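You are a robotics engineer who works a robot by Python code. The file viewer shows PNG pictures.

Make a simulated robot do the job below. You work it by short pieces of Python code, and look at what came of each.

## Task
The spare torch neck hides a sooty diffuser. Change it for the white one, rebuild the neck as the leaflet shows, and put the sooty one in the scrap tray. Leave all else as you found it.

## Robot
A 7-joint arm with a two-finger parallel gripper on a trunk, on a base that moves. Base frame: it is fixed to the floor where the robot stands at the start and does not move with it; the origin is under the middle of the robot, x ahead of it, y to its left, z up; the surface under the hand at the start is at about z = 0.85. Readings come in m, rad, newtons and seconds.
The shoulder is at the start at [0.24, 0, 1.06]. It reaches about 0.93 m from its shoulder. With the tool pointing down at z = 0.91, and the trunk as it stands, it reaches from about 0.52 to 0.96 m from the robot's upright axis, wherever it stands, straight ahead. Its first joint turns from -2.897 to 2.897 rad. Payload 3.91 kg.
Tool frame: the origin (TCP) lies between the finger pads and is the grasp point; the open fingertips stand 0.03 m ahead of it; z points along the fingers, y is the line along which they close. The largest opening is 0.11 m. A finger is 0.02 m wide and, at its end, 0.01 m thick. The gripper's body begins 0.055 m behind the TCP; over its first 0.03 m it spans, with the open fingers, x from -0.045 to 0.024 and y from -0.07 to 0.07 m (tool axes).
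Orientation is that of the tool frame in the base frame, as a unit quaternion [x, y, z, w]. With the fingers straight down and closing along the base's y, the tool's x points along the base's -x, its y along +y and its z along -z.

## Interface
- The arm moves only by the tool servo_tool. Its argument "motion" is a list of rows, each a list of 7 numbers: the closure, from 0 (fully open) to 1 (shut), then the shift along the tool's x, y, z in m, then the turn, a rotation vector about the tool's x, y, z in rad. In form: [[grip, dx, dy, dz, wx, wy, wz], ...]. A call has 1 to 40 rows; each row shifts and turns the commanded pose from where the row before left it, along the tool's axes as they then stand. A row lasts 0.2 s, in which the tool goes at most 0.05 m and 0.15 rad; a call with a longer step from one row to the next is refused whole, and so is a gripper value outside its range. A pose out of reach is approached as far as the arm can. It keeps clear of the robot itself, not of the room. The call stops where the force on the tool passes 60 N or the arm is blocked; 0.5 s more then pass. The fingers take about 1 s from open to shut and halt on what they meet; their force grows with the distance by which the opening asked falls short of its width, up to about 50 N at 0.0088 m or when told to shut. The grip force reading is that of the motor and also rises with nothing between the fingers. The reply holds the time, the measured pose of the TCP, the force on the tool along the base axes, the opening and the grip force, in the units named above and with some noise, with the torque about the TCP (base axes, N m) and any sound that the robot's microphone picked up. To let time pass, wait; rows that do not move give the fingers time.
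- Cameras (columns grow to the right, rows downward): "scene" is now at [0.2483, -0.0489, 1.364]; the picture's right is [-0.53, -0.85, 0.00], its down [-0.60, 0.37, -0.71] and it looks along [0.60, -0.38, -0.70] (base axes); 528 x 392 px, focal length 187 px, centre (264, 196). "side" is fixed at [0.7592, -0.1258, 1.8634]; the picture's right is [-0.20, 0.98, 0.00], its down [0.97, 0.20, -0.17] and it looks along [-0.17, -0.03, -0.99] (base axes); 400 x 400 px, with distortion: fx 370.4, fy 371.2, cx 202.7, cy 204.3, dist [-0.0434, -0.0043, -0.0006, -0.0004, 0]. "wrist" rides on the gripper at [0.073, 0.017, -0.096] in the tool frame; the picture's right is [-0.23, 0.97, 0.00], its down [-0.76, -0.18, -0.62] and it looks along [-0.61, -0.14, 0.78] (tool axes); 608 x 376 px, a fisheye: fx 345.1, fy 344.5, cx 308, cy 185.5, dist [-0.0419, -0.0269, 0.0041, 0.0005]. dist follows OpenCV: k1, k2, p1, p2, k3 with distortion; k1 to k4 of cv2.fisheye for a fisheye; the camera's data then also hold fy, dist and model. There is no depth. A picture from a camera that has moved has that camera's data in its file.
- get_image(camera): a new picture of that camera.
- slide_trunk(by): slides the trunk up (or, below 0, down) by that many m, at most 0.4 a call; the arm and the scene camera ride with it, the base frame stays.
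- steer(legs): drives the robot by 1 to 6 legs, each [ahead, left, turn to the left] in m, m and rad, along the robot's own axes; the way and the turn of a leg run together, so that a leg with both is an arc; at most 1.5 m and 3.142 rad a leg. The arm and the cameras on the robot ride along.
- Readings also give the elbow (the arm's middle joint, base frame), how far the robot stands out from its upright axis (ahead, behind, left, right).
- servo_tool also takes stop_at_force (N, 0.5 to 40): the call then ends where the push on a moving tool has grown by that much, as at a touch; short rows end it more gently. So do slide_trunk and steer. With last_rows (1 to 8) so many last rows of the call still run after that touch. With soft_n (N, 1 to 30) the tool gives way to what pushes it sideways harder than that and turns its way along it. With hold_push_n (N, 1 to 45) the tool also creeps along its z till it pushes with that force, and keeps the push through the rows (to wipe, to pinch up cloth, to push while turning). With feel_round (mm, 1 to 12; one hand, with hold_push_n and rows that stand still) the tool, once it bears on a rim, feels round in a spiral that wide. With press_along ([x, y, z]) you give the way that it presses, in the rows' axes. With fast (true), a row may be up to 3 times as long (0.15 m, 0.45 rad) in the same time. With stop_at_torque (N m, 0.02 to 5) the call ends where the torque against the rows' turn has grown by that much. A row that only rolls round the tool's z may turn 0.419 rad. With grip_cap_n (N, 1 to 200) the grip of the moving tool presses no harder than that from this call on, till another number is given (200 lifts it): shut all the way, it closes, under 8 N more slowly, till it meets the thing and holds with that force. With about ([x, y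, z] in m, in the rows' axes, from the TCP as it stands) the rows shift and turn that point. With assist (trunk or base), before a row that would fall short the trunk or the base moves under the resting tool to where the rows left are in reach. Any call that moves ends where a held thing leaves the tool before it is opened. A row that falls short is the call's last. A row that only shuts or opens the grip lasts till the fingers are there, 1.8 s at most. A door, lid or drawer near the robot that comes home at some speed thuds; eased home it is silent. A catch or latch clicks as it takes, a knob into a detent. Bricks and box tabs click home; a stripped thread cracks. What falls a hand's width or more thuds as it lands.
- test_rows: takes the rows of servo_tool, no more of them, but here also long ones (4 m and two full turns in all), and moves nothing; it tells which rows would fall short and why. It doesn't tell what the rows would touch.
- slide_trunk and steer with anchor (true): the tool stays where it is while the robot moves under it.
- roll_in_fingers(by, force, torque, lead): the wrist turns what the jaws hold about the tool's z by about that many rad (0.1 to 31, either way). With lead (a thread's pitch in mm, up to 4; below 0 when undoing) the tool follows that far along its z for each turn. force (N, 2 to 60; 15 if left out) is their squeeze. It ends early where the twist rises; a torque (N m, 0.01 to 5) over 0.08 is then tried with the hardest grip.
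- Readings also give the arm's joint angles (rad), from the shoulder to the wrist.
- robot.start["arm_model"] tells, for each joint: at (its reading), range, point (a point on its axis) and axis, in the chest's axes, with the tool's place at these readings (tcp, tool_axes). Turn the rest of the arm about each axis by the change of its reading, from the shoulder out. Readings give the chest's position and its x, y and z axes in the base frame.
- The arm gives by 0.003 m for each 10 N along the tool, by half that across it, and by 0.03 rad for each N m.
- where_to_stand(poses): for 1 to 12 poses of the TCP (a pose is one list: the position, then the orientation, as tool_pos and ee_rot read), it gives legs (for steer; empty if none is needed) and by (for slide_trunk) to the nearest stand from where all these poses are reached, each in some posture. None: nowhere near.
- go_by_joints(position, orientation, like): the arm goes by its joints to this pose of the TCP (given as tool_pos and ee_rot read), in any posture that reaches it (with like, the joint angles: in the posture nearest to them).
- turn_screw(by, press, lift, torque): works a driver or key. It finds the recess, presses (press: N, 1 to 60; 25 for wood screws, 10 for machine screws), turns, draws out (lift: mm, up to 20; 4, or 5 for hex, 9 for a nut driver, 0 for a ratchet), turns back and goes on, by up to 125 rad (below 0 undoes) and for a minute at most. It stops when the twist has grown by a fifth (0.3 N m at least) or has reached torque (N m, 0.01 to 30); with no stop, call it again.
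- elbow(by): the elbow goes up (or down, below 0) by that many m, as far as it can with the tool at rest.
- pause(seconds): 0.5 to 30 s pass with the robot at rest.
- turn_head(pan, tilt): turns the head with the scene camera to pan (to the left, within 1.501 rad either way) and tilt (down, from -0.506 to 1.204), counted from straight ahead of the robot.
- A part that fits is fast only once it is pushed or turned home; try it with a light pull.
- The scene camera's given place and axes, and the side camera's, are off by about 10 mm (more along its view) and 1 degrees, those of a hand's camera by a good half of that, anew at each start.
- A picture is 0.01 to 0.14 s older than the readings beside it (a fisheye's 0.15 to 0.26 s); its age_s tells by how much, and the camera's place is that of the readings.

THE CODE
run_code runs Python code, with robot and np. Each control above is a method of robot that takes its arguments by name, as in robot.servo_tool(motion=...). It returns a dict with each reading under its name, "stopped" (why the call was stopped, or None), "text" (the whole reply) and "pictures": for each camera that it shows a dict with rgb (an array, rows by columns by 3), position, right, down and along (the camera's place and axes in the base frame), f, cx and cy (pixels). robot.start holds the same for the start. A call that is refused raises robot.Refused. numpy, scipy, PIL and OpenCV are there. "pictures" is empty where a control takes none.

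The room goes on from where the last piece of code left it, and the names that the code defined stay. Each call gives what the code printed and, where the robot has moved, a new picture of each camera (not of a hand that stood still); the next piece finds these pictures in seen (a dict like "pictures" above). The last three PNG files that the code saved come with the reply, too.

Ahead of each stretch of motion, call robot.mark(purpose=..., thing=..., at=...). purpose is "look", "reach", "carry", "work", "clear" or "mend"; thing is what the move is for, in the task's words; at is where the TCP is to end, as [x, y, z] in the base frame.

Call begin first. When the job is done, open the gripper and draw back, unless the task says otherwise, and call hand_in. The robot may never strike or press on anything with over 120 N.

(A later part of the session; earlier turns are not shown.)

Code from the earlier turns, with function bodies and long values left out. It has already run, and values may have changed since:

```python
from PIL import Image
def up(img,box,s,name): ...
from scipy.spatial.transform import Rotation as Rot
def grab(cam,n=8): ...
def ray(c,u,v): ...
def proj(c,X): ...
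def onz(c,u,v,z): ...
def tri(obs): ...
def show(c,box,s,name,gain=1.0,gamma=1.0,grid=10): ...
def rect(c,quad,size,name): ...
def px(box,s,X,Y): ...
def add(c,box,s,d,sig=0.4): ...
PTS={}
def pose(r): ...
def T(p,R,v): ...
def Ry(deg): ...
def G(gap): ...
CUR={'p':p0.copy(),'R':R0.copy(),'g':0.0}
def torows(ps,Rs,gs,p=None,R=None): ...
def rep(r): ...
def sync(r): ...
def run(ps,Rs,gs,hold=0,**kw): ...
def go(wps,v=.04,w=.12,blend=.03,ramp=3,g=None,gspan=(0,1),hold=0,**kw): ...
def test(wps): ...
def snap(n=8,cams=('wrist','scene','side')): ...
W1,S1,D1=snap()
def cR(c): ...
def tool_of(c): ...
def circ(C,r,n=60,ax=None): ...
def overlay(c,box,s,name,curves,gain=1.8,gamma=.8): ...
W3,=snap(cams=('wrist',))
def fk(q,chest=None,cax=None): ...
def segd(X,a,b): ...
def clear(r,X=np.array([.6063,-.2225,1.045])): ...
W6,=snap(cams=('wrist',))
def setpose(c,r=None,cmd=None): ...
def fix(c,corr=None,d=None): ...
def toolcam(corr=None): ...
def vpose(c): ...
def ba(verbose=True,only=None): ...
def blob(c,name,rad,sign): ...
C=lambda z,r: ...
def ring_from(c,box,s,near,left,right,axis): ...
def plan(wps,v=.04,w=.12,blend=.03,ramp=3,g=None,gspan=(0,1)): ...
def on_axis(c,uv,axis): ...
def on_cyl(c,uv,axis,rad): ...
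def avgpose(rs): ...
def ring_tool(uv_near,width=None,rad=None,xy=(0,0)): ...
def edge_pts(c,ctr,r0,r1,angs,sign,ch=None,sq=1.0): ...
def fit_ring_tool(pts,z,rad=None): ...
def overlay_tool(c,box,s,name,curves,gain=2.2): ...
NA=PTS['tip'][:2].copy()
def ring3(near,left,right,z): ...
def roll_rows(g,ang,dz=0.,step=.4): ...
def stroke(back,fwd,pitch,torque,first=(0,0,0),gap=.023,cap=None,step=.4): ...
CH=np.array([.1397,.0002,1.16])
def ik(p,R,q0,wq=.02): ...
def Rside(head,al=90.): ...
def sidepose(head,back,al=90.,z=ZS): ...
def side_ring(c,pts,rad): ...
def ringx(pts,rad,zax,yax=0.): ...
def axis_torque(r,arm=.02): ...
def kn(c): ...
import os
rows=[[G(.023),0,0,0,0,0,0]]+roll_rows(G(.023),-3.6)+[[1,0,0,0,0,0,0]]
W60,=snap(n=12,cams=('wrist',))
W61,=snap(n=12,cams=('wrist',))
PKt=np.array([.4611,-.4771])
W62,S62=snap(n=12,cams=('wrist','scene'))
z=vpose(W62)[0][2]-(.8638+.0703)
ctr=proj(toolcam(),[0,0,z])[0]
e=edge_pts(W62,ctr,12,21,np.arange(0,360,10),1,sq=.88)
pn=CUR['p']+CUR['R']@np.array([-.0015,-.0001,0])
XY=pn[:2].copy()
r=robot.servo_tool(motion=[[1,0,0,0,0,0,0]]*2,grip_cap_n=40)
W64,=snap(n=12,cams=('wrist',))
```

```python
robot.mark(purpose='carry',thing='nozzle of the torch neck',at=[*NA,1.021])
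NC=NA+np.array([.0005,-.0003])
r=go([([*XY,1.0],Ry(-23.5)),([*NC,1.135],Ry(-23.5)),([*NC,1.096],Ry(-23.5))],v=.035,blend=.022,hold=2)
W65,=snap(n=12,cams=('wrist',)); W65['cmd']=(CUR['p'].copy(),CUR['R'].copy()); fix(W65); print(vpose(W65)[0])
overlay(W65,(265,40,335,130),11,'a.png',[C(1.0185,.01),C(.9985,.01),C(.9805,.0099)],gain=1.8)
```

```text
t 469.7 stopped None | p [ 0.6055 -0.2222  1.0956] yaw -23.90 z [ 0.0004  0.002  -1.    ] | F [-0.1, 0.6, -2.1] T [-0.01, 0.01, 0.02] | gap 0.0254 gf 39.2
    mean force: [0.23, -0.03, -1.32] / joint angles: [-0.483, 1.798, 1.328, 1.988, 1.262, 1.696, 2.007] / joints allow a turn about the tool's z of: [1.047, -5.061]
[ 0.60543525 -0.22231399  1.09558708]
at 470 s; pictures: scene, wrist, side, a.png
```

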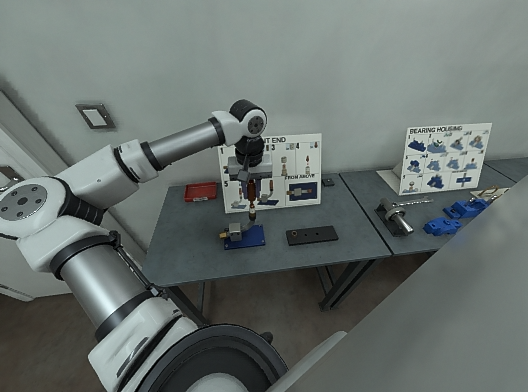

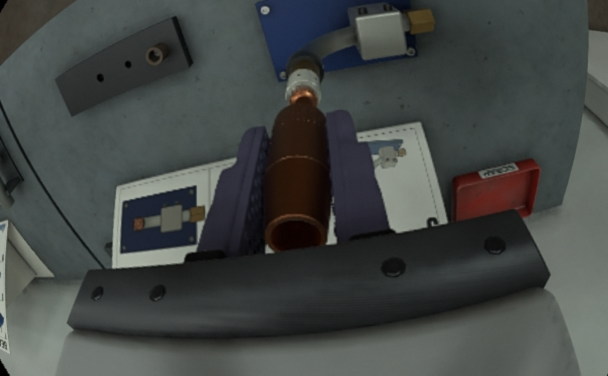

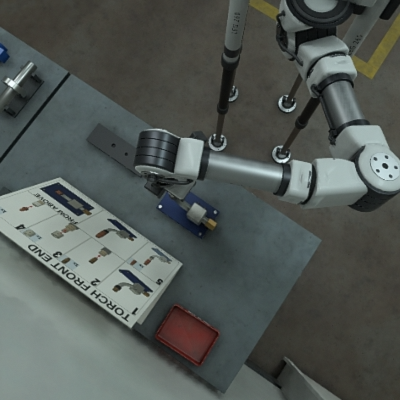

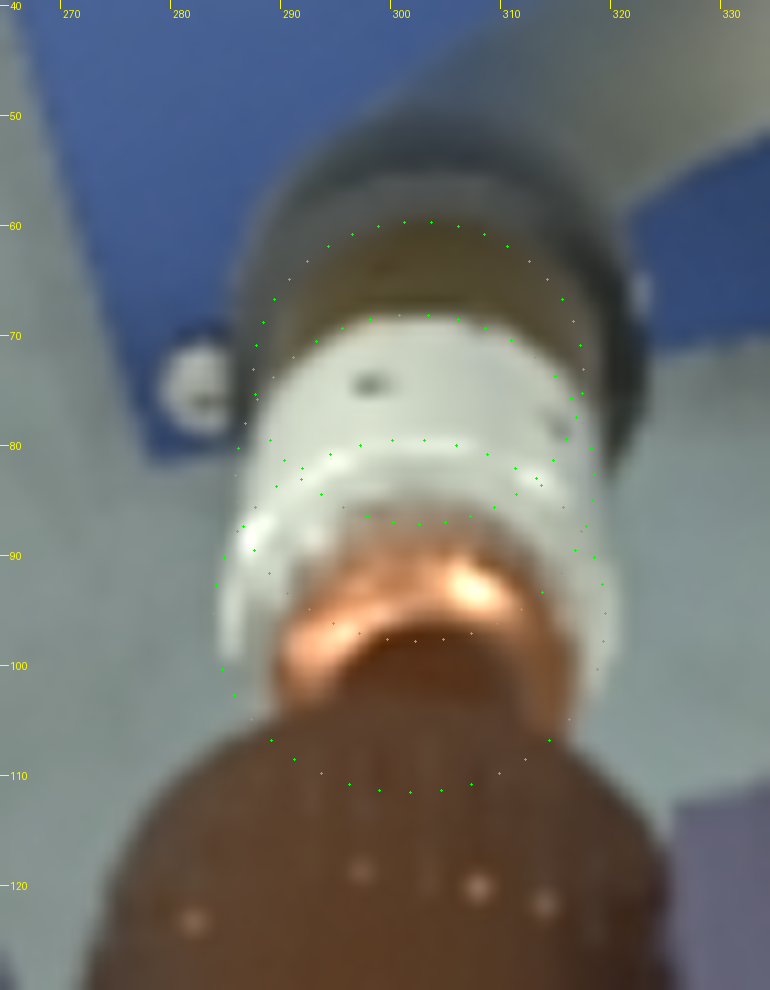

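```python
en=edge_pts(W64,(298.5,127),18,30,np.arange(-150,-29,10),-1,ch=(1,0,-1),sq=.9); print('nozzle foot',fit_ring_tool(en,.0415,.013),fit_ring_tool(en,.0415))
pn=CUR['p']+CUR['R']@np.array([0.0001,.0007,0]); XY=pn[:2].copy()
r=go([([*XY,1.088],Ry(-23.5)),([*XY,1.066],Ry(-23.5))],v=.01,ramp=2,hold=2)
W66,=snap(n=16,cams=('wrist',)); W66['cmd']=(CUR['p'].copy(),CUR['R'].copy()); fix(W66); zt=vpose(W66)[0][2]; print(vpose(W66)[0])
eb=edge_pts(W66,(300.5,102),12,23,np.arange(-160,-19,10),-1,ch=(0,0,1),sq=.9); print('diffuser bottom',fit_ring_tool(eb,zt-.998,.0099))
en=edge_pts(W66,(298.5,127),18,30,np.arange(-150,-29,10),1,ch=(0,0,1),sq=.9); print('nozzle foot',fit_ring_tool(en,.0415,.013),fit_ring_tool(en,.0415))
show(W66,(265,55,335,145),11,'a.png',gain=1.8,gamma=.8,grid=5)
```

```text
nozzle foot (array([-1.25, -0.22,  5.  ]), np.float64(1.27)) (array([-0.91, -0.17, 12.71]), np.float64(1.27))
t 471.2 stopped None | p [ 0.6063 -0.2219  1.066 ] yaw -23.90 z [ 0.0004  0.002  -1.    ] | F [-0.7, 0.6, -0.9] T [0.01, 0.02, -0.01] | gap 0.0254 gf 39.9
    mean force: [0.21, 0.03, -1.63] / joint angles: [-0.489, 1.761, 1.382, 2.019, 1.316, 1.658, 2.0] / joints allow a turn about the tool's z of: [1.047, -5.061]
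[ 0.60580132 -0.22175656  1.06614786]
diffuser bottom (array([-1.16, -0.34,  5.  ]), np.float64(0.08))
nozzle foot (array([-1.3 , -0.14,  5.  ]), np.float64(0.08)) (array([-1.17, -0.11, 12.89]), np.float64(0.08))
at 471 s; pictures: scene, wrist, side, a.png
```

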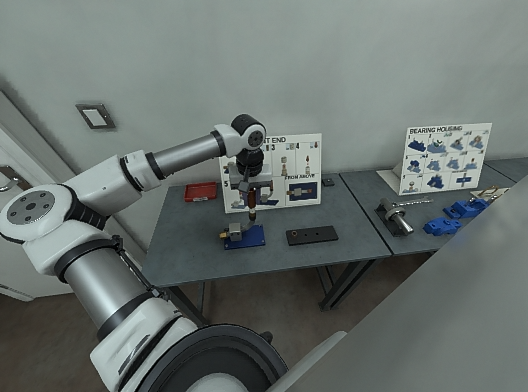

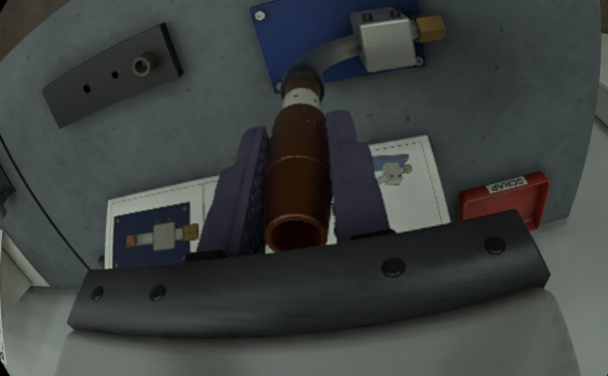

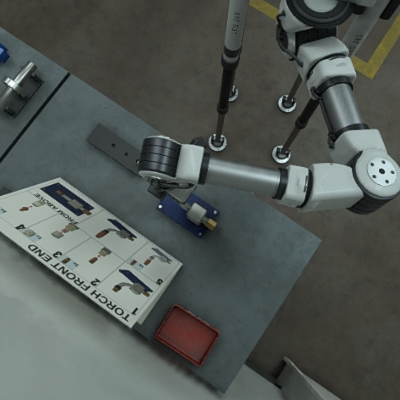

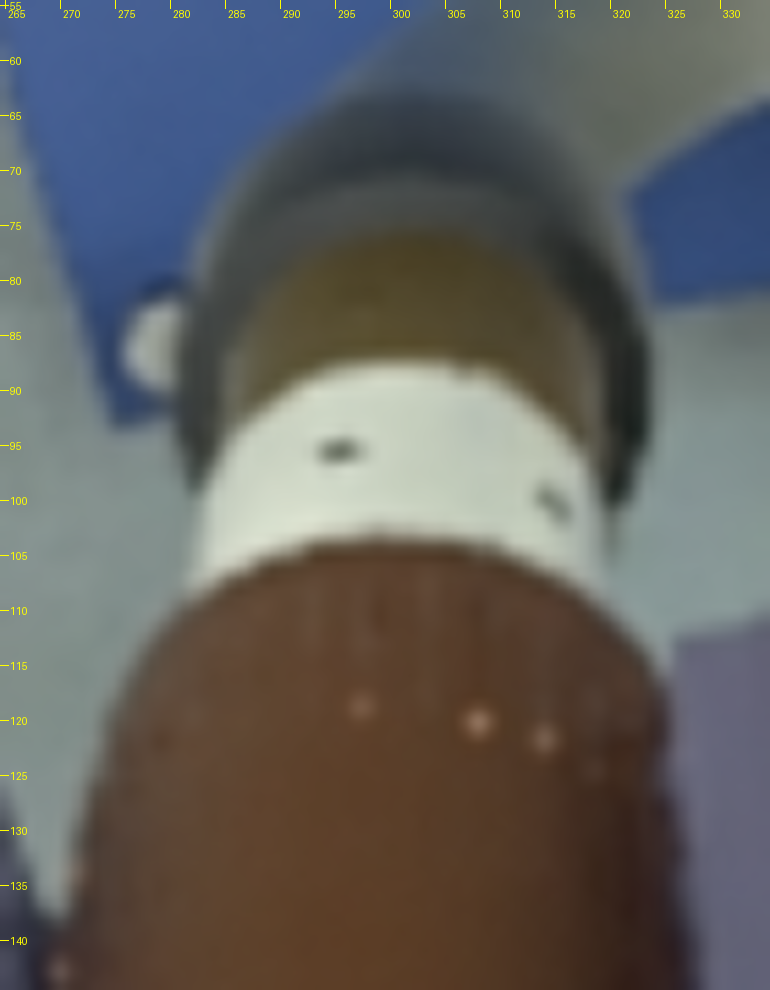

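```python
robot.mark(purpose='work',thing='nozzle of the torch neck',at=[*NA,1.021])
zs=[1.0635,1.061,1.059,1.057,1.054,1.050,1.046,1.043,1.0405,1.038,1.035,1.032,1.029,1.0265,1.024,1.022,1.020]
ps=[np.array([*XY,z]) for z in zs]
r=run(ps,[Ry(-23.5)]*len(ps),[1]*len(ps),stop_at_force=5)
W67,=snap(n=12,cams=('wrist',)); print(tool_of(W67)[0])
show(W67,(255,65,345,250),6,'a.png',gain=1.8,gamma=.8,grid=5)
```

```text
t 475.0 stopped None | p [ 0.6057 -0.2211  1.0214] yaw -23.90 z [ 0.  0. -1.] | F [1.0, 1.9, 3.0] T [0.0, 0.04, -0.03] | gap 0.0254 gf 39.0
    joint angles: [-0.492, 1.707, 1.466, 2.051, 1.4, 1.6, 1.99] / joints allow a turn about the tool's z of: [1.047, -5.061] / heard: snap
[ 0.60574    -0.22210351  1.02048152]
at 475 s; pictures: scene, wrist, side, a.png
```

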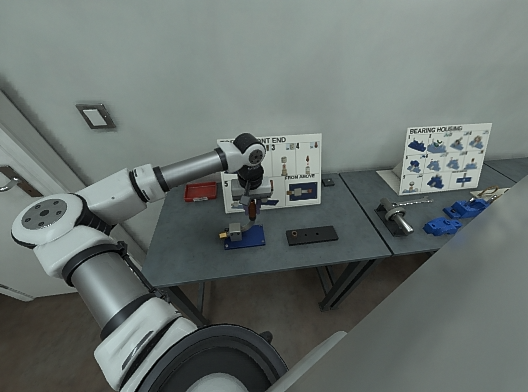

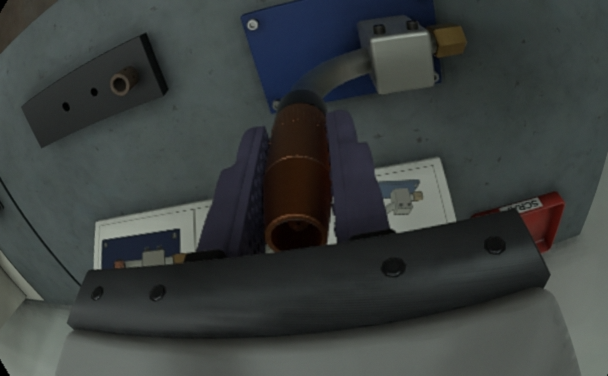

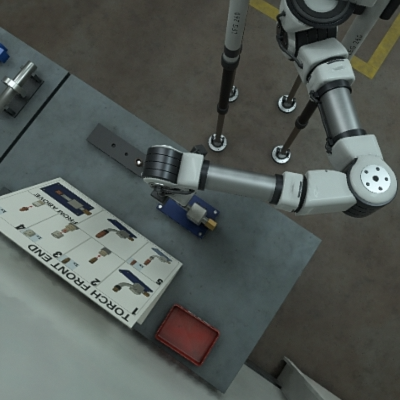

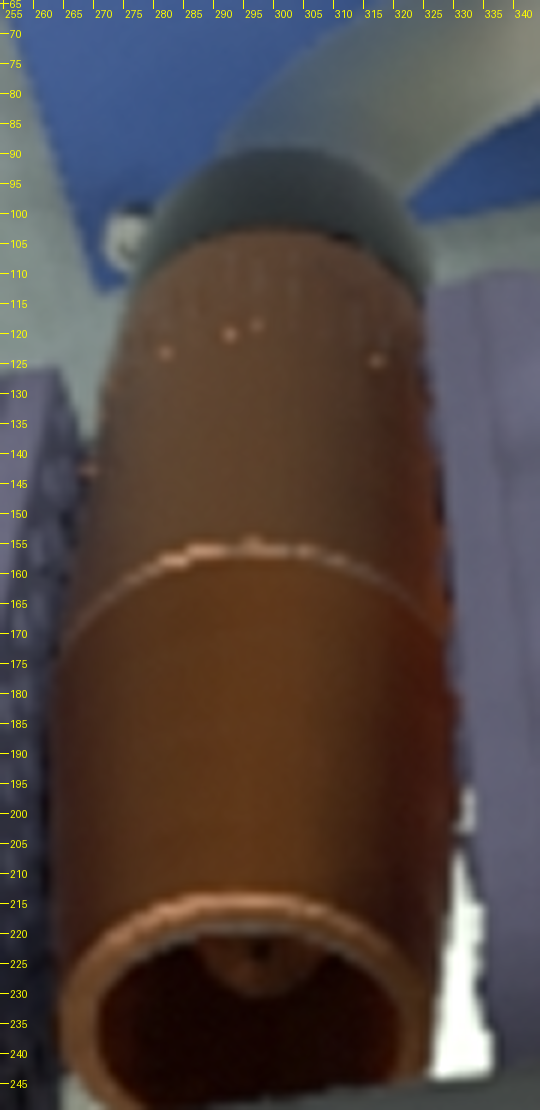

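```python
r=run([np.array([*XY,z]) for z in (1.019,1.018)],[Ry(-23.5)]*2,[1]*2,hold=2)
W68,=snap(n=8,cams=('wrist',))
r=run([np.array([*XY,z]) for z in (1.0205,1.0222)],[Ry(-23.5)]*2,[1]*2,hold=3)
W69,=snap(n=8,cams=('wrist',))
ims=[show(c,(260,80,335,250),6,'tmp.png',gain=2.2,gamma=.8,grid=5) for c in (W3,W68,W69)]
im=Image.new('RGB',(450*3,1020)); [im.paste(q,(450*i,0)) for i,q in enumerate(ims)]; im.save('a.png'); os.remove('tmp.png')
```

```text
t 475.8 stopped None | p [ 0.6057 -0.2211  1.0214] yaw -23.90 z [ 0.  0. -1.] | F [0.8, 0.7, 7.5] T [-0.07, 0.08, -0.04] | gap 0.0254 gf 38.8
    mean force: [0.66, 1.13, 7.16] / joint angles: [-0.49, 1.707, 1.468, 2.049, 1.4, 1.6, 1.991] / joints allow a turn about the tool's z of: [1.047, -5.061]
t 476.9 stopped None | p [ 0.6057 -0.2211  1.0214] yaw -23.90 z [ 0.  0. -1.] | F [0.1, 0.6, -2.9] T [-0.08, 0.01, 0.01] | gap 0.0254 gf 39.6
    mean force: [-0.36, 0.61, -2.35] / joint angles: [-0.492, 1.709, 1.466, 2.051, 1.4, 1.6, 1.99] / joints allow a turn about the tool's z of: [1.047, -5.061]
at 477 s; pictures: scene, wrist, side, a.png
```

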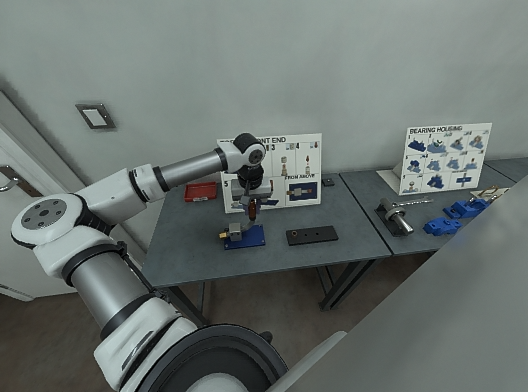

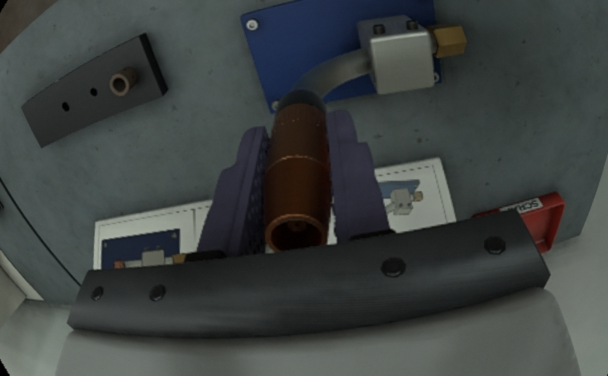

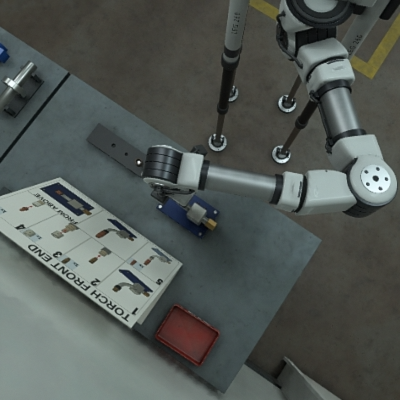

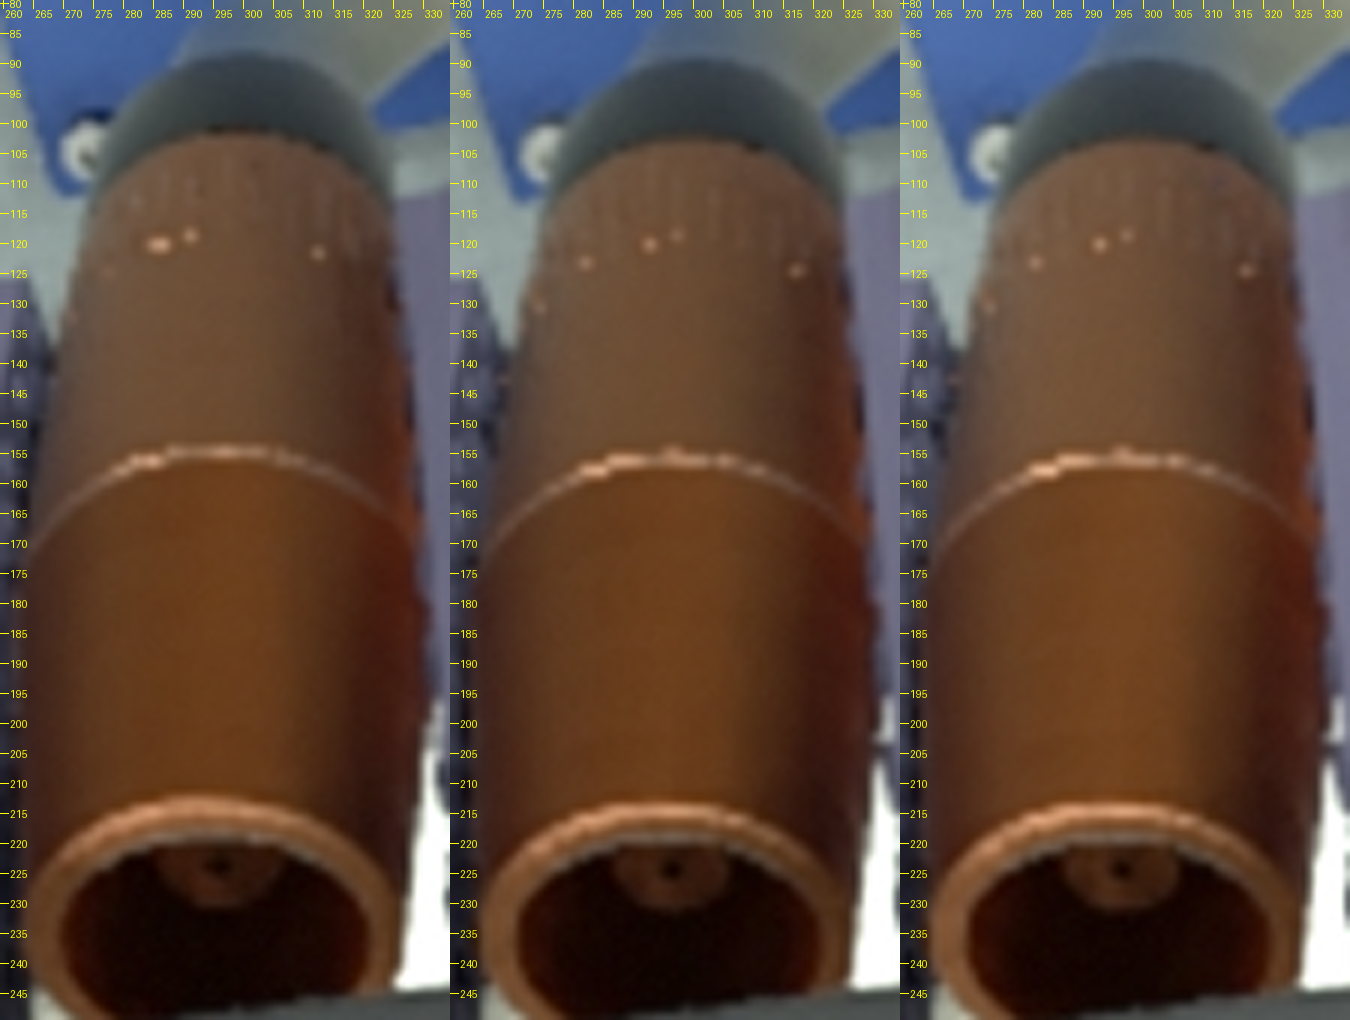

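```python
robot.mark(purpose='clear',thing='nozzle of the torch neck',at=[*NA,1.105])
r=robot.servo_tool(motion=[[G(.04),0,0,0,0,0,0]]); CUR['g']=G(.04); rep(r)
PGt=PTS['peg'][:2]+np.array([.0008,0.])
robot.mark(purpose='reach',thing='sooty diffuser',at=[*PGt,.898])
r=go([([*XY,1.112],Ry(-23.5)),([*PGt,1.08],Ry(-23.5)),([*PGt,.928],Ry(-23.5))],v=.035,blend=.025,hold=2)
clear(r,np.array([.6057,-.222,1.049]))
W70,S70,D70=snap(n=12); W70['cmd']=(CUR['p'].copy(),CUR['R'].copy()); fix(W70); z=vpose(W70)[0][2]-.884; ctr=proj(toolcam(),[0,0,z])[0]
e2=edge_pts(W70,ctr,8,17,np.arange(0,360,10),1,sq=.88); print('bore',z,fit_ring_tool(e2,z))
show(W70,(260,55,345,165),8,'a.png',gain=2.2,gamma=.8,grid=5)
show(S70,(200,150,330,260),8,'b.png',gain=1.3,gamma=.9)
```

```text
t 477.7 stopped None | p [ 0.6054 -0.2222  1.0232] yaw -23.90 z [ 0.  0. -1.] | F [0.6, 1.4, -0.5] T [0.03, 0.0, 0.01] | gap 0.0404 gf 0.0
    mean force: [-0.28, 0.01, -1.08] / joint angles: [-0.492, 1.709, 1.464, 2.051, 1.398, 1.602, 1.99] / joints allow a turn about the tool's z of: [1.047, -5.061]
t 481.0 stopped None | p [ 0.5174 -0.3484  0.9278] yaw -23.90 z [ 0.  0. -1.] | F [0.2, -0.8, -0.3] T [0.02, -0.01, 0.0] | gap 0.0404 gf 0.0
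    mean force: [0.23, -0.31, -0.8] / joint angles: [-0.098, 1.677, 1.703, 2.009, 1.529, 1.407, 1.656] / joints allow a turn about the tool's z of: [1.222, -4.712]
elbow [0.6014, 0.0002, 1.1888] pts [[0.347, 0.01, 1.168], [0.601, 0.0, 1.19], [0.597, -0.119, 1.173], [0.519, -0.348, 1.133], [0.519, -0.348, 1.063]]
dist to neck top [np.float64(0.367), np.float64(0.263), np.float64(0.161), np.float64(0.114), np.float64(0.153)]
bore 0.04341410576302529 (array([-0.79,  1.5 ,  6.36]), np.float64(0.35))
at 481 s; pictures: scene, wrist, side, a.png, b.png
```

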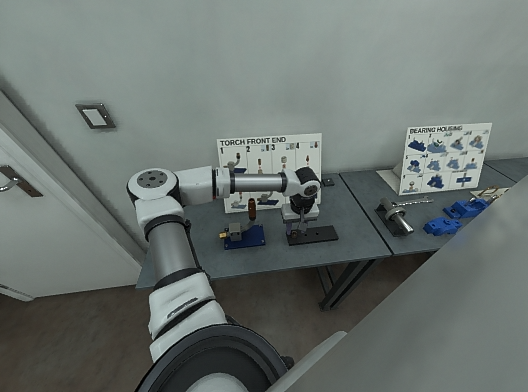

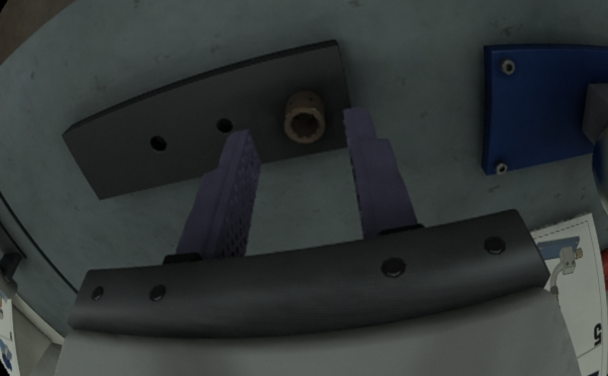

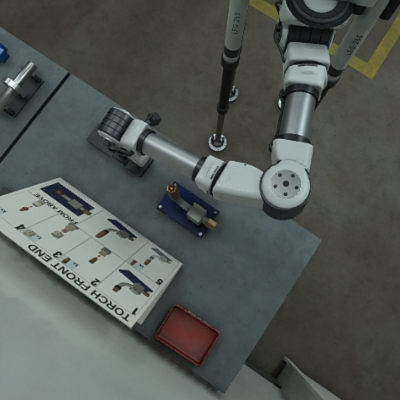

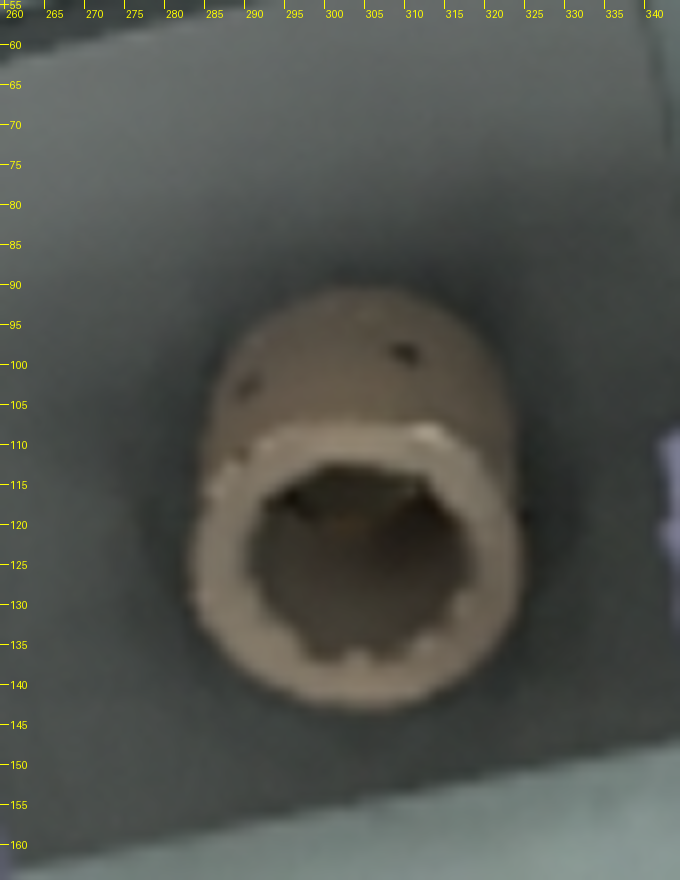

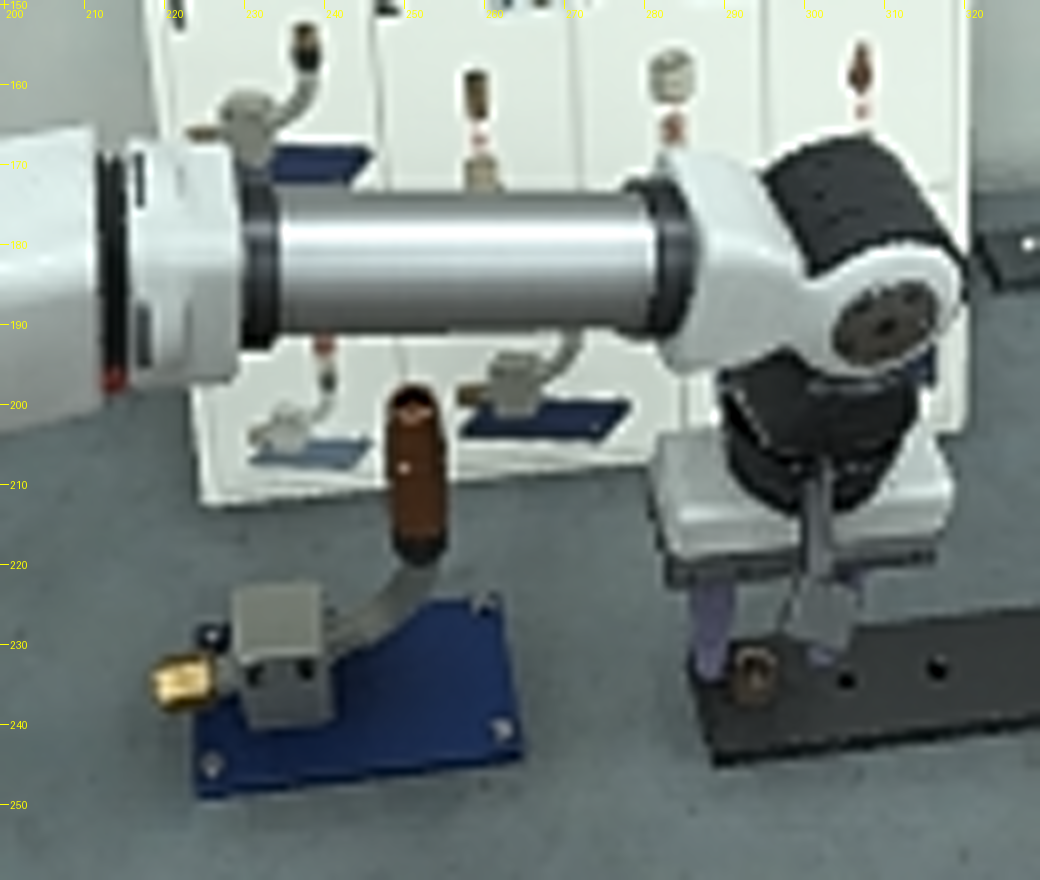

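```python
pn=CUR['p']+CUR['R']@np.array([-.0008,.0015,0]); XY=pn[:2].copy()
r=go([([*XY,.918],Ry(-23.5)),([*XY,.8995],Ry(-23.5))],v=.013,ramp=2,g=G(.031))
r=robot.servo_tool(motion=[[1,0,0,0,0,0,0]]*2,grip_cap_n=10); CUR['g']=1.; rep(r)
eu=np.array([.917,-.399]); es=np.array([.399,.917])
print('tray u,s',[(k,round(PTS[k][:2]@eu,3),round(PTS[k][:2]@es,3)) for k in ('tNR','tNL','tFL','tFR')])
wl=[onz(fix(W1),*px((400,110),8,*q),.85) for q in ((1070,835),(1270,775))]; print('wall foot u',[round(w[:2]@eu,3) for w in wl])
TR=.897*eu+.263*es; print(TR)
wps=[([*XY,1.0],Ry(-23.5)),([.555,-.28,1.12],Ry(-23.5)),([.70,-.05,1.115],Ry(-23.5)),([*(TR-.02*eu),1.0],Ry(-23.5)),([*TR,.955],Ry(-23.5)),([*TR,.915],Ry(-23.5))]
ps,Rs,gs=plan(wps,v=.04,blend=.03)
q=np.array(r['joint angles']); NT=np.array([.6057,-.222,1.049]); LT=np.array([.902,-.237,1.116]); LB=PTS['lBL']
for p_,R_ in list(zip(ps,Rs))[1::2]:
    q,e=ik(p_,R_,q); P,_,_=fk(q,CH)
    dn=min(segd(NT,P[i],P[i+1])[0] for i in range(1,7)); dl=min(segd(LB+(LT-LB)*t,P[i],P[i+1])[0] for i in range(1,7) for t in np.linspace(0,1,12))
    print(np.round(p_,3),round(e,3),'elbow',np.round(P[3],2),'nozzle %.3f leaflet edge %.3f'%(dn,dl),'q4 %.2f'%q[3])
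print(len(ps),robot.test_rows(motion=torows(ps+[np.r_[TR,.885]],Rs+[Rs[-1]],gs+[1]))['text'])
```

```text
t 482.5 stopped None | p [ 0.5186 -0.3474  0.9001] yaw -23.90 z [-0.002   0.0004 -1.    ] | F [-0.4, -0.9, -0.1] T [-0.01, -0.01, -0.02] | gap 0.0351 gf 0.0
    joint angles: [-0.091, 1.642, 1.756, 2.0, 1.578, 1.374, 1.656] / joints allow a turn about the tool's z of: [1.222, -4.712]
t 484.3 stopped None | p [ 0.5185 -0.3473  0.9   ] yaw -23.90 z [-0.002   0.0004 -1.    ] | F [-0.6, -0.6, 1.1] T [0.0, -0.01, 0.0] | gap 0.0193 gf 12.2
    mean force: [0.04, -0.09, 0.05] / joint angles: [-0.091, 1.642, 1.756, 2.0, 1.578, 1.374, 1.656] / joints allow a turn about the tool's z of: [1.222, -4.712]
tray u,s [('tNR', np.float64(0.864), np.float64(0.186)), ('tNL', np.float64(0.86), np.float64(0.324)), ('tFL', np.float64(0.957), np.float64(0.328)), ('tFR', np.float64(0.963), np.float64(0.192))]
wall foot u [np.float64(0.981), np.float64(0.98)]
[ 0.927486 -0.116732]
[ 0.52  -0.346  0.938] 0.0 elbow [0.6 0.  1.2] nozzle 0.123 leaflet edge 0.312 q4 2.01
[ 0.525 -0.338  1.013] 0.0 elbow [0.59 0.02 1.23] nozzle 0.142 leaflet edge 0.327 q4 2.01
[ 0.543 -0.303  1.078] 0.0 elbow [0.58 0.06 1.26] nozzle 0.107 leaflet edge 0.320 q4 2.01
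[ 0.57  -0.256  1.119] 0.0 elbow [0.57 0.1  1.27] nozzle 0.086 leaflet edge 0.301 q4 2.00
[ 0.611 -0.191  1.118] 0.0 elbow [0.55 0.16 1.25] nozzle 0.076 leaflet edge 0.260 q4 2.00
[ 0.652 -0.126  1.117] 0.0 elbow [0.53 0.2  1.24] nozzle 0.127 leaflet edge 0.238 q4 1.96
[ 0.694 -0.063  1.114] 0.0 elbow [0.51 0.23 1.23] nozzle 0.193 leaflet edge 0.237 q4 1.86
[ 0.755 -0.066  1.085] 0.0 elbow [0.53 0.21 1.22] nozzle 0.219 leaflet edge 0.188 q4 1.67
[ 0.821 -0.084  1.049] 0.0 elbow [0.56 0.16 1.2 ] nozzle 0.256 leaflet edge 0.137 q4 1.41
[ 0.887 -0.102  1.012] 0.0 elbow [0.59 0.1  1.18] nozzle 0.305 leaflet edge 0.117 q4 1.06
[ 0.926 -0.116  0.953] 0.312 elbow [0.6  0.05 1.16] nozzle 0.279 leaflet edge 0.118 q4 0.78
[ 0.927 -0.117  0.915] 0.447 elbow [0.6  0.04 1.14] nozzle 0.269 leaflet edge 0.118 q4 0.77
24 would fall short: row 23, 25 (row 23: joint 7 at its end (1 is at the shoulder); short by 0.007 m and 0.0 rad; another posture of the arm reaches the last pose; with assist the robot looks for a place from which the rows are in reach)
at 484 s; pictures: scene, wrist, side
```

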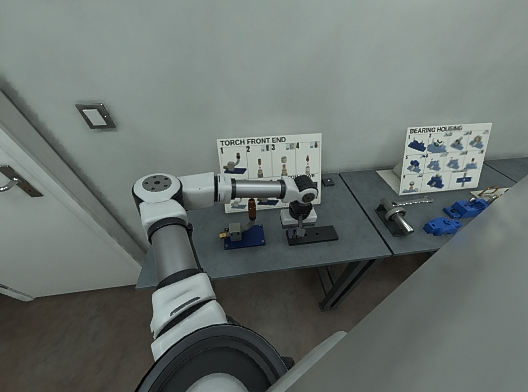

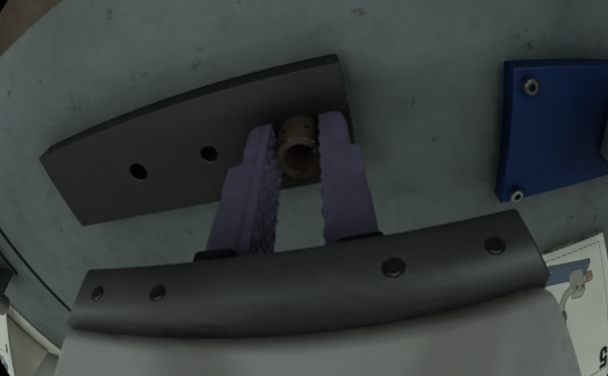

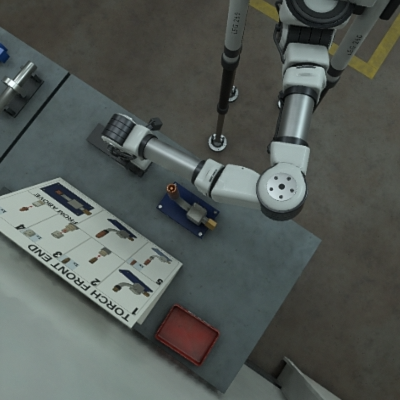

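```python
def Rlean(yaw,deg): return Rot.from_rotvec(np.radians(deg)*np.r_[-es,0]).as_matrix()@Ry(yaw)
RT=Rlean(-10,13); print(np.round(RT[:,2],3))
BOT=.0357
def traypose(h): return (np.r_[TR,.853+h]-RT[:,2]*BOT,RT)
wps=[([*XY,1.0],Ry(-23.5)),([.555,-.28,1.12],Ry(-20)),([.70,-.05,1.115],Rlean(-12,5)),(traypose(.11)[0]-np.r_[.025*eu,0],RT),traypose(.065),traypose(.028)]
ps,Rs,gs=plan(wps,v=.04,blend=.03)
q=np.array(r['joint angles'])
for p_,R_ in list(zip(ps,Rs))[1::2]+[traypose(0)]:
    q,e=ik(p_,R_,q); P,_,_=fk(q,CH)
    dn=min(segd(NT,P[i],P[i+1])[0] for i in range(1,7)); dl=min(segd(LB+(LT-LB)*t,P[i],P[i+1])[0] for i in range(1,7) for t in np.linspace(0,1,12))
    hand=np.array([p_+R_@[x,y,z] for x in (-.05,.03) for y in (-.08,.08) for z in (-.055,-.12)])
    print(np.round(p_,3),round(e,3),'elbow',np.round(P[3],2),'nozzle %.3f leaflet edge %.3f'%(dn,dl),'q',np.round(q[3:],2),'hand: max u %.3f min s %.3f'%((hand[:,:2]@eu).max(),(hand[:,:2]@es).min()))
print(len(ps),robot.test_rows(motion=torows(ps+[traypose(-.005)[0]],Rs+[RT],gs+[1]))['text'])
```

```text
[ 0.206 -0.09  -0.974]
[ 0.52  -0.346  0.939] 0.0 elbow [0.6 0.  1.2] nozzle 0.124 leaflet edge 0.312 q [2.01 1.51 1.42 1.66] hand: max u 0.665 min s -0.190
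[ 0.525 -0.337  1.016] 0.0 elbow [0.59 0.02 1.23] nozzle 0.140 leaflet edge 0.327 q [2.01 1.37 1.51 1.69] hand: max u 0.667 min s -0.180
[ 0.545 -0.3    1.084] 0.0 elbow [0.58 0.06 1.26] nozzle 0.105 leaflet edge 0.320 q [2.01 1.25 1.61 1.74] hand: max u 0.672 min s -0.139
[ 0.575 -0.248  1.119] 0.0 elbow [0.57 0.11 1.27] nozzle 0.081 leaflet edge 0.295 q [2.01 1.21 1.68 1.83] hand: max u 0.682 min s -0.080
[ 0.617 -0.181  1.118] 0.0 elbow [0.54 0.17 1.26] nozzle 0.081 leaflet edge 0.255 q [2.02 1.25 1.7  1.96] hand: max u 0.696 min s -0.002
[ 0.66  -0.113  1.116] 0.0 elbow [0.51 0.22 1.24] nozzle 0.139 leaflet edge 0.237 q [1.99 1.3  1.71 2.12] hand: max u 0.709 min s 0.076
[ 0.706 -0.057  1.11 ] 0.0 elbow [0.5  0.25 1.23] nozzle 0.203 leaflet edge 0.233 q [1.9  1.37 1.71 2.27] hand: max u 0.730 min s 0.145
[ 0.771 -0.069  1.073] 0.0 elbow [0.52 0.22 1.21] nozzle 0.226 leaflet edge 0.174 q [1.73 1.49 1.62 2.35] hand: max u 0.792 min s 0.160
[ 0.838 -0.087  1.033] 0.0 elbow [0.55 0.18 1.19] nozzle 0.265 leaflet edge 0.127 q [1.51 1.59 1.52 2.44] hand: max u 0.858 min s 0.169
[ 0.9   -0.105  0.989] 0.0 elbow [0.57 0.14 1.17] nozzle 0.303 leaflet edge 0.119 q [1.25 1.66 1.42 2.55] hand: max u 0.920 min s 0.178
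[ 0.92  -0.114  0.929] 0.0 elbow [0.58 0.11 1.14] nozzle 0.286 leaflet edge 0.119 q [1.13 1.71 1.34 2.6 ] hand: max u 0.942 min s 0.178
[ 0.92  -0.114  0.888] 0.0 elbow [0.58 0.11 1.12] nozzle 0.277 leaflet edge 0.120 q [1.11 1.74 1.28 2.6 ] hand: max u 0.942 min s 0.178
23 every row is in reach
at 484 s; pictures: scene, wrist, side
```

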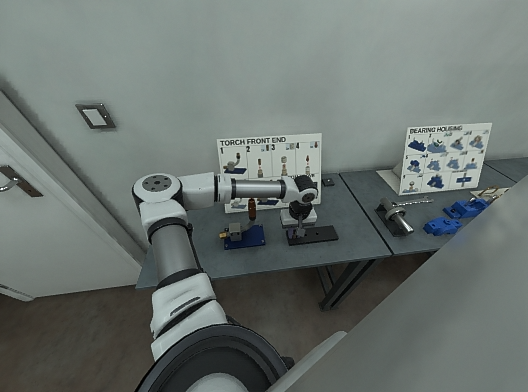

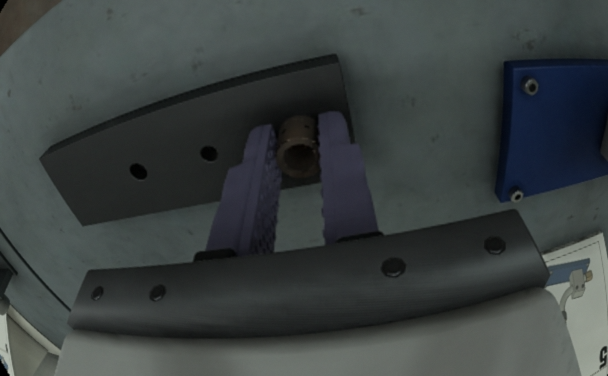

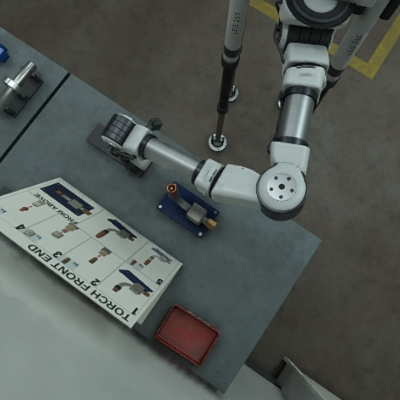

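```python
TR=.899*eu+.272*es
wps=[([*XY,1.0],Ry(-23.5)),([.555,-.28,1.125],Ry(-20)),([.70,-.04,1.115],Rlean(-12,5)),(traypose(.11)[0]-np.r_[.025*eu,0],RT),traypose(.065),traypose(.025)]
robot.mark(purpose='carry',thing='sooty diffuser',at=list(map(float,traypose(0)[0])))
r=go(wps,v=.04,blend=.03,hold=2)
W71,S71,D71=snap(n=8); W71['cmd']=(CUR['p'].copy(),CUR['R'].copy())
show(S71,(170,130,280,240),9,'a.png',gain=1.4,gamma=.9)
```

```text
t 489.6 stopped None | p [ 0.9263 -0.1064  0.9125] yaw -10.49 z [ 0.2035 -0.0899 -0.9749] | F [-0.2, 0.2, 0.4] T [0.01, 0.0, -0.01] | gap 0.0193 gf 12.6
    mean force: [0.27, 0.18, -0.34] / joint angles: [-0.412, 1.489, 1.569, 1.094, 1.705, 1.318, 2.628] / joints allow a turn about the tool's z of: [0.349, -5.76]
at 490 s; pictures: scene, wrist, side, a.png
```

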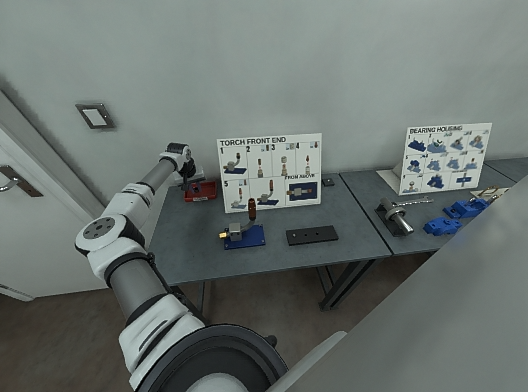

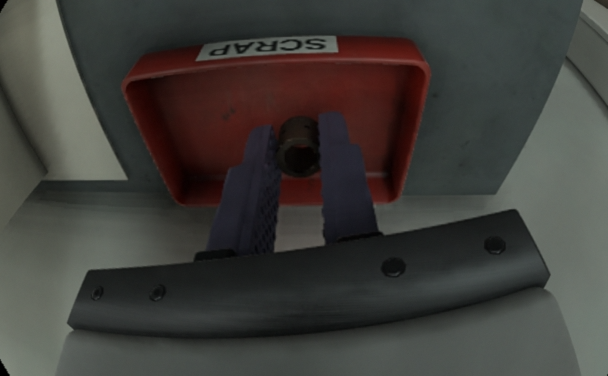

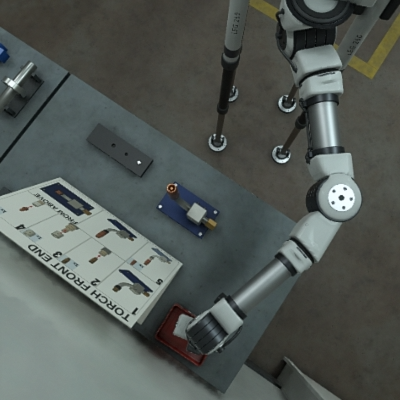

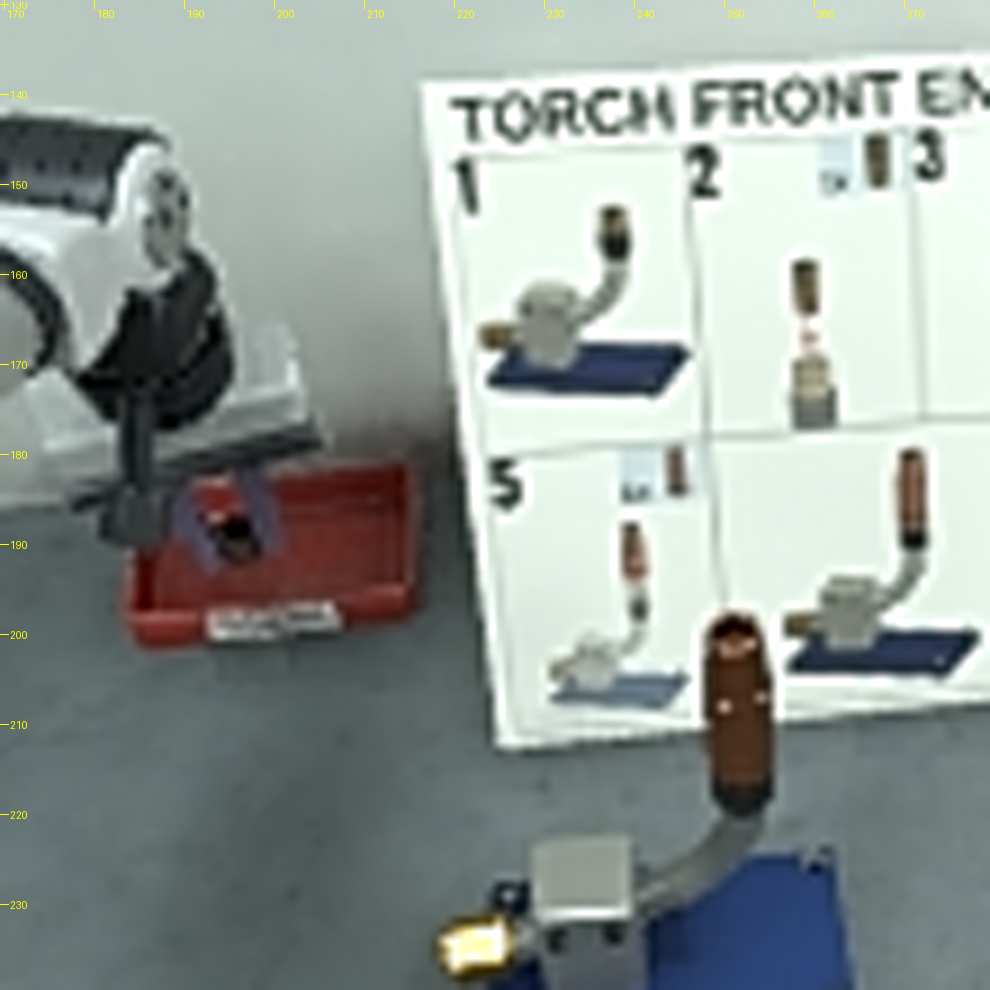

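```python
hs=[.021,.017,.013,.010,.0075,.0055,.0035,.002,.0005,-.001,-.0025,-.004,-.0055]
ps=[traypose(h)[0] for h in hs]
r=run(ps,[RT]*len(ps),[1]*len(ps),stop_at_force=2.5)
W72,=snap(n=8,cams=('wrist',)); print(tool_of(W72)[0],traypose(0)[0])
show(W72,(220,70,390,230),6,'a.png',gain=2.2,gamma=.8)
```

```text
t 492.3 stopped stopped in row 11: the force on the tool changed by as much as was asked; the commanded pose now lies on the row's line, as far along as the tool got | p [ 0.9235 -0.1064  0.8886] yaw -10.49 z [ 0.2015 -0.0897 -0.9754] | F [0.1, 0.1, 0.2] T [0.01, 0.0, 0.01] | gap 0.0193 gf 12.7
    joint angles: [-0.408, 1.461, 1.59, 1.087, 1.721, 1.286, 2.628] / joints allow a turn about the tool's z of: [0.349, -5.76] / stopped in row 11: the force on the tool changed by as much as was asked; the commanded pose now lies on the row's line, as far along as the tool got
[ 0.92519687 -0.10761036  0.88841788] [ 0.92554681 -0.10607273  0.88778493]
at 492 s; pictures: scene, wrist, side, a.png
```

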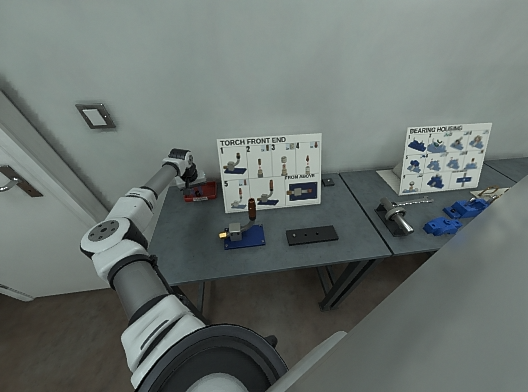

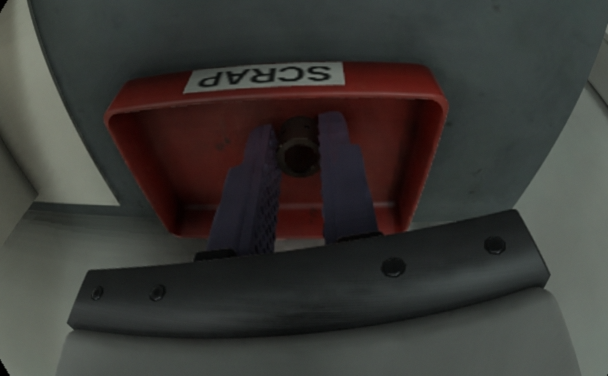

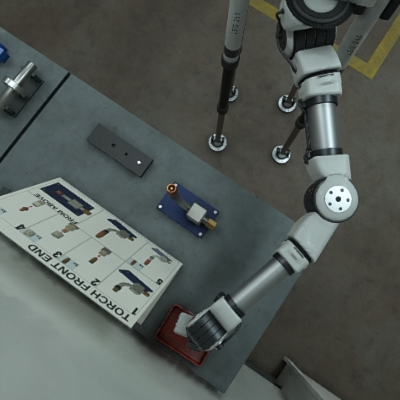

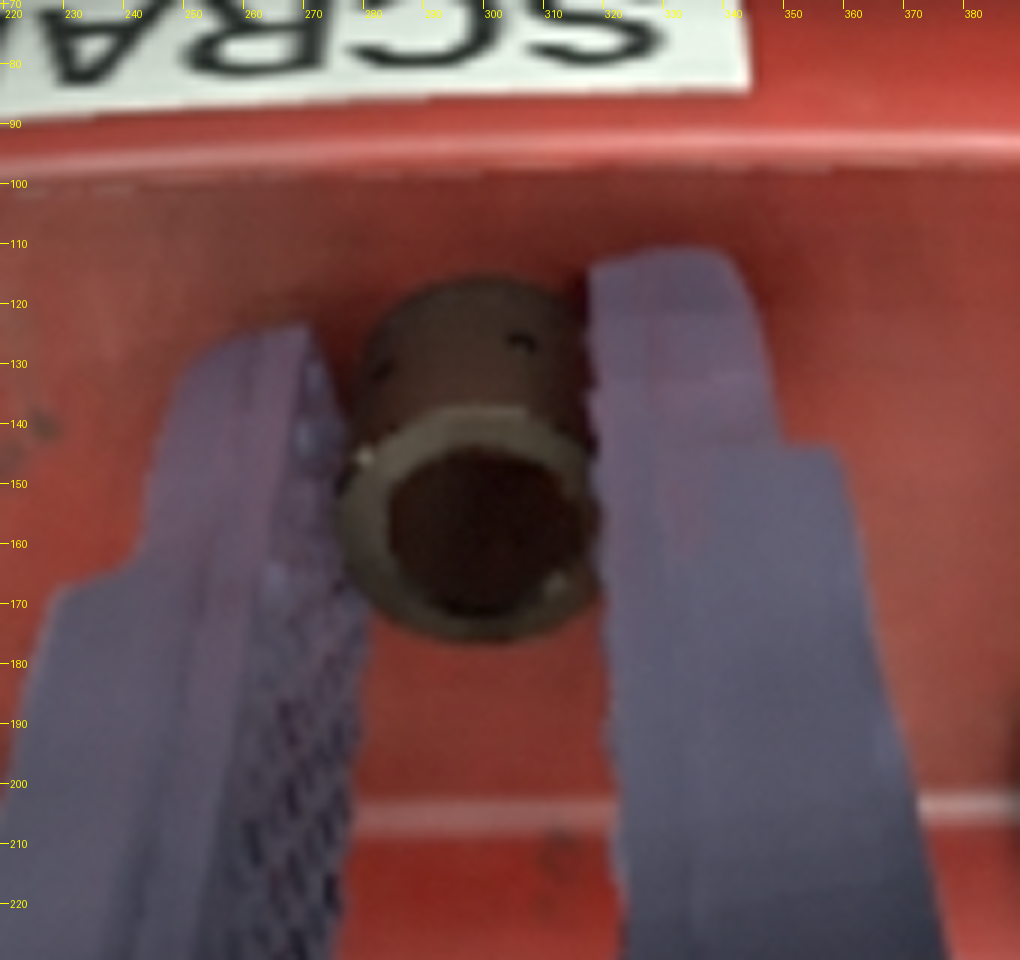

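```python
print(CUR, eu, es)
print(traypose(.0)[0],traypose(.07)[0],traypose(.13)[0])
from PIL import Image
for c in ('wrist','scene','side'):
    r=robot.get_image(camera=c)
    im=Image.fromarray(r['pictures'][c]['rgb'])
    im.resize((im.width*2,im.height*2),Image.LANCZOS).save(f'{c}_now.png')
```

```text
{'p': array([ 0.9235, -0.1064,  0.8886]), 'R': array([[-0.96246819,  0.18177001,  0.20153075],
       [ 0.1666525 ,  0.98192298, -0.08974519],
       [-0.21420066, -0.05279129, -0.97536207]]), 'g': 1.0} [ 0.917 -0.399] [0.399 0.917]
[ 0.92554681 -0.10607273  0.88778493] [ 0.92554681 -0.10607273  0.95778493] [ 0.92554681 -0.10607273  1.01778493]
at 492 s; pictures: wrist_now.png, scene_now.png, side_now.png
```

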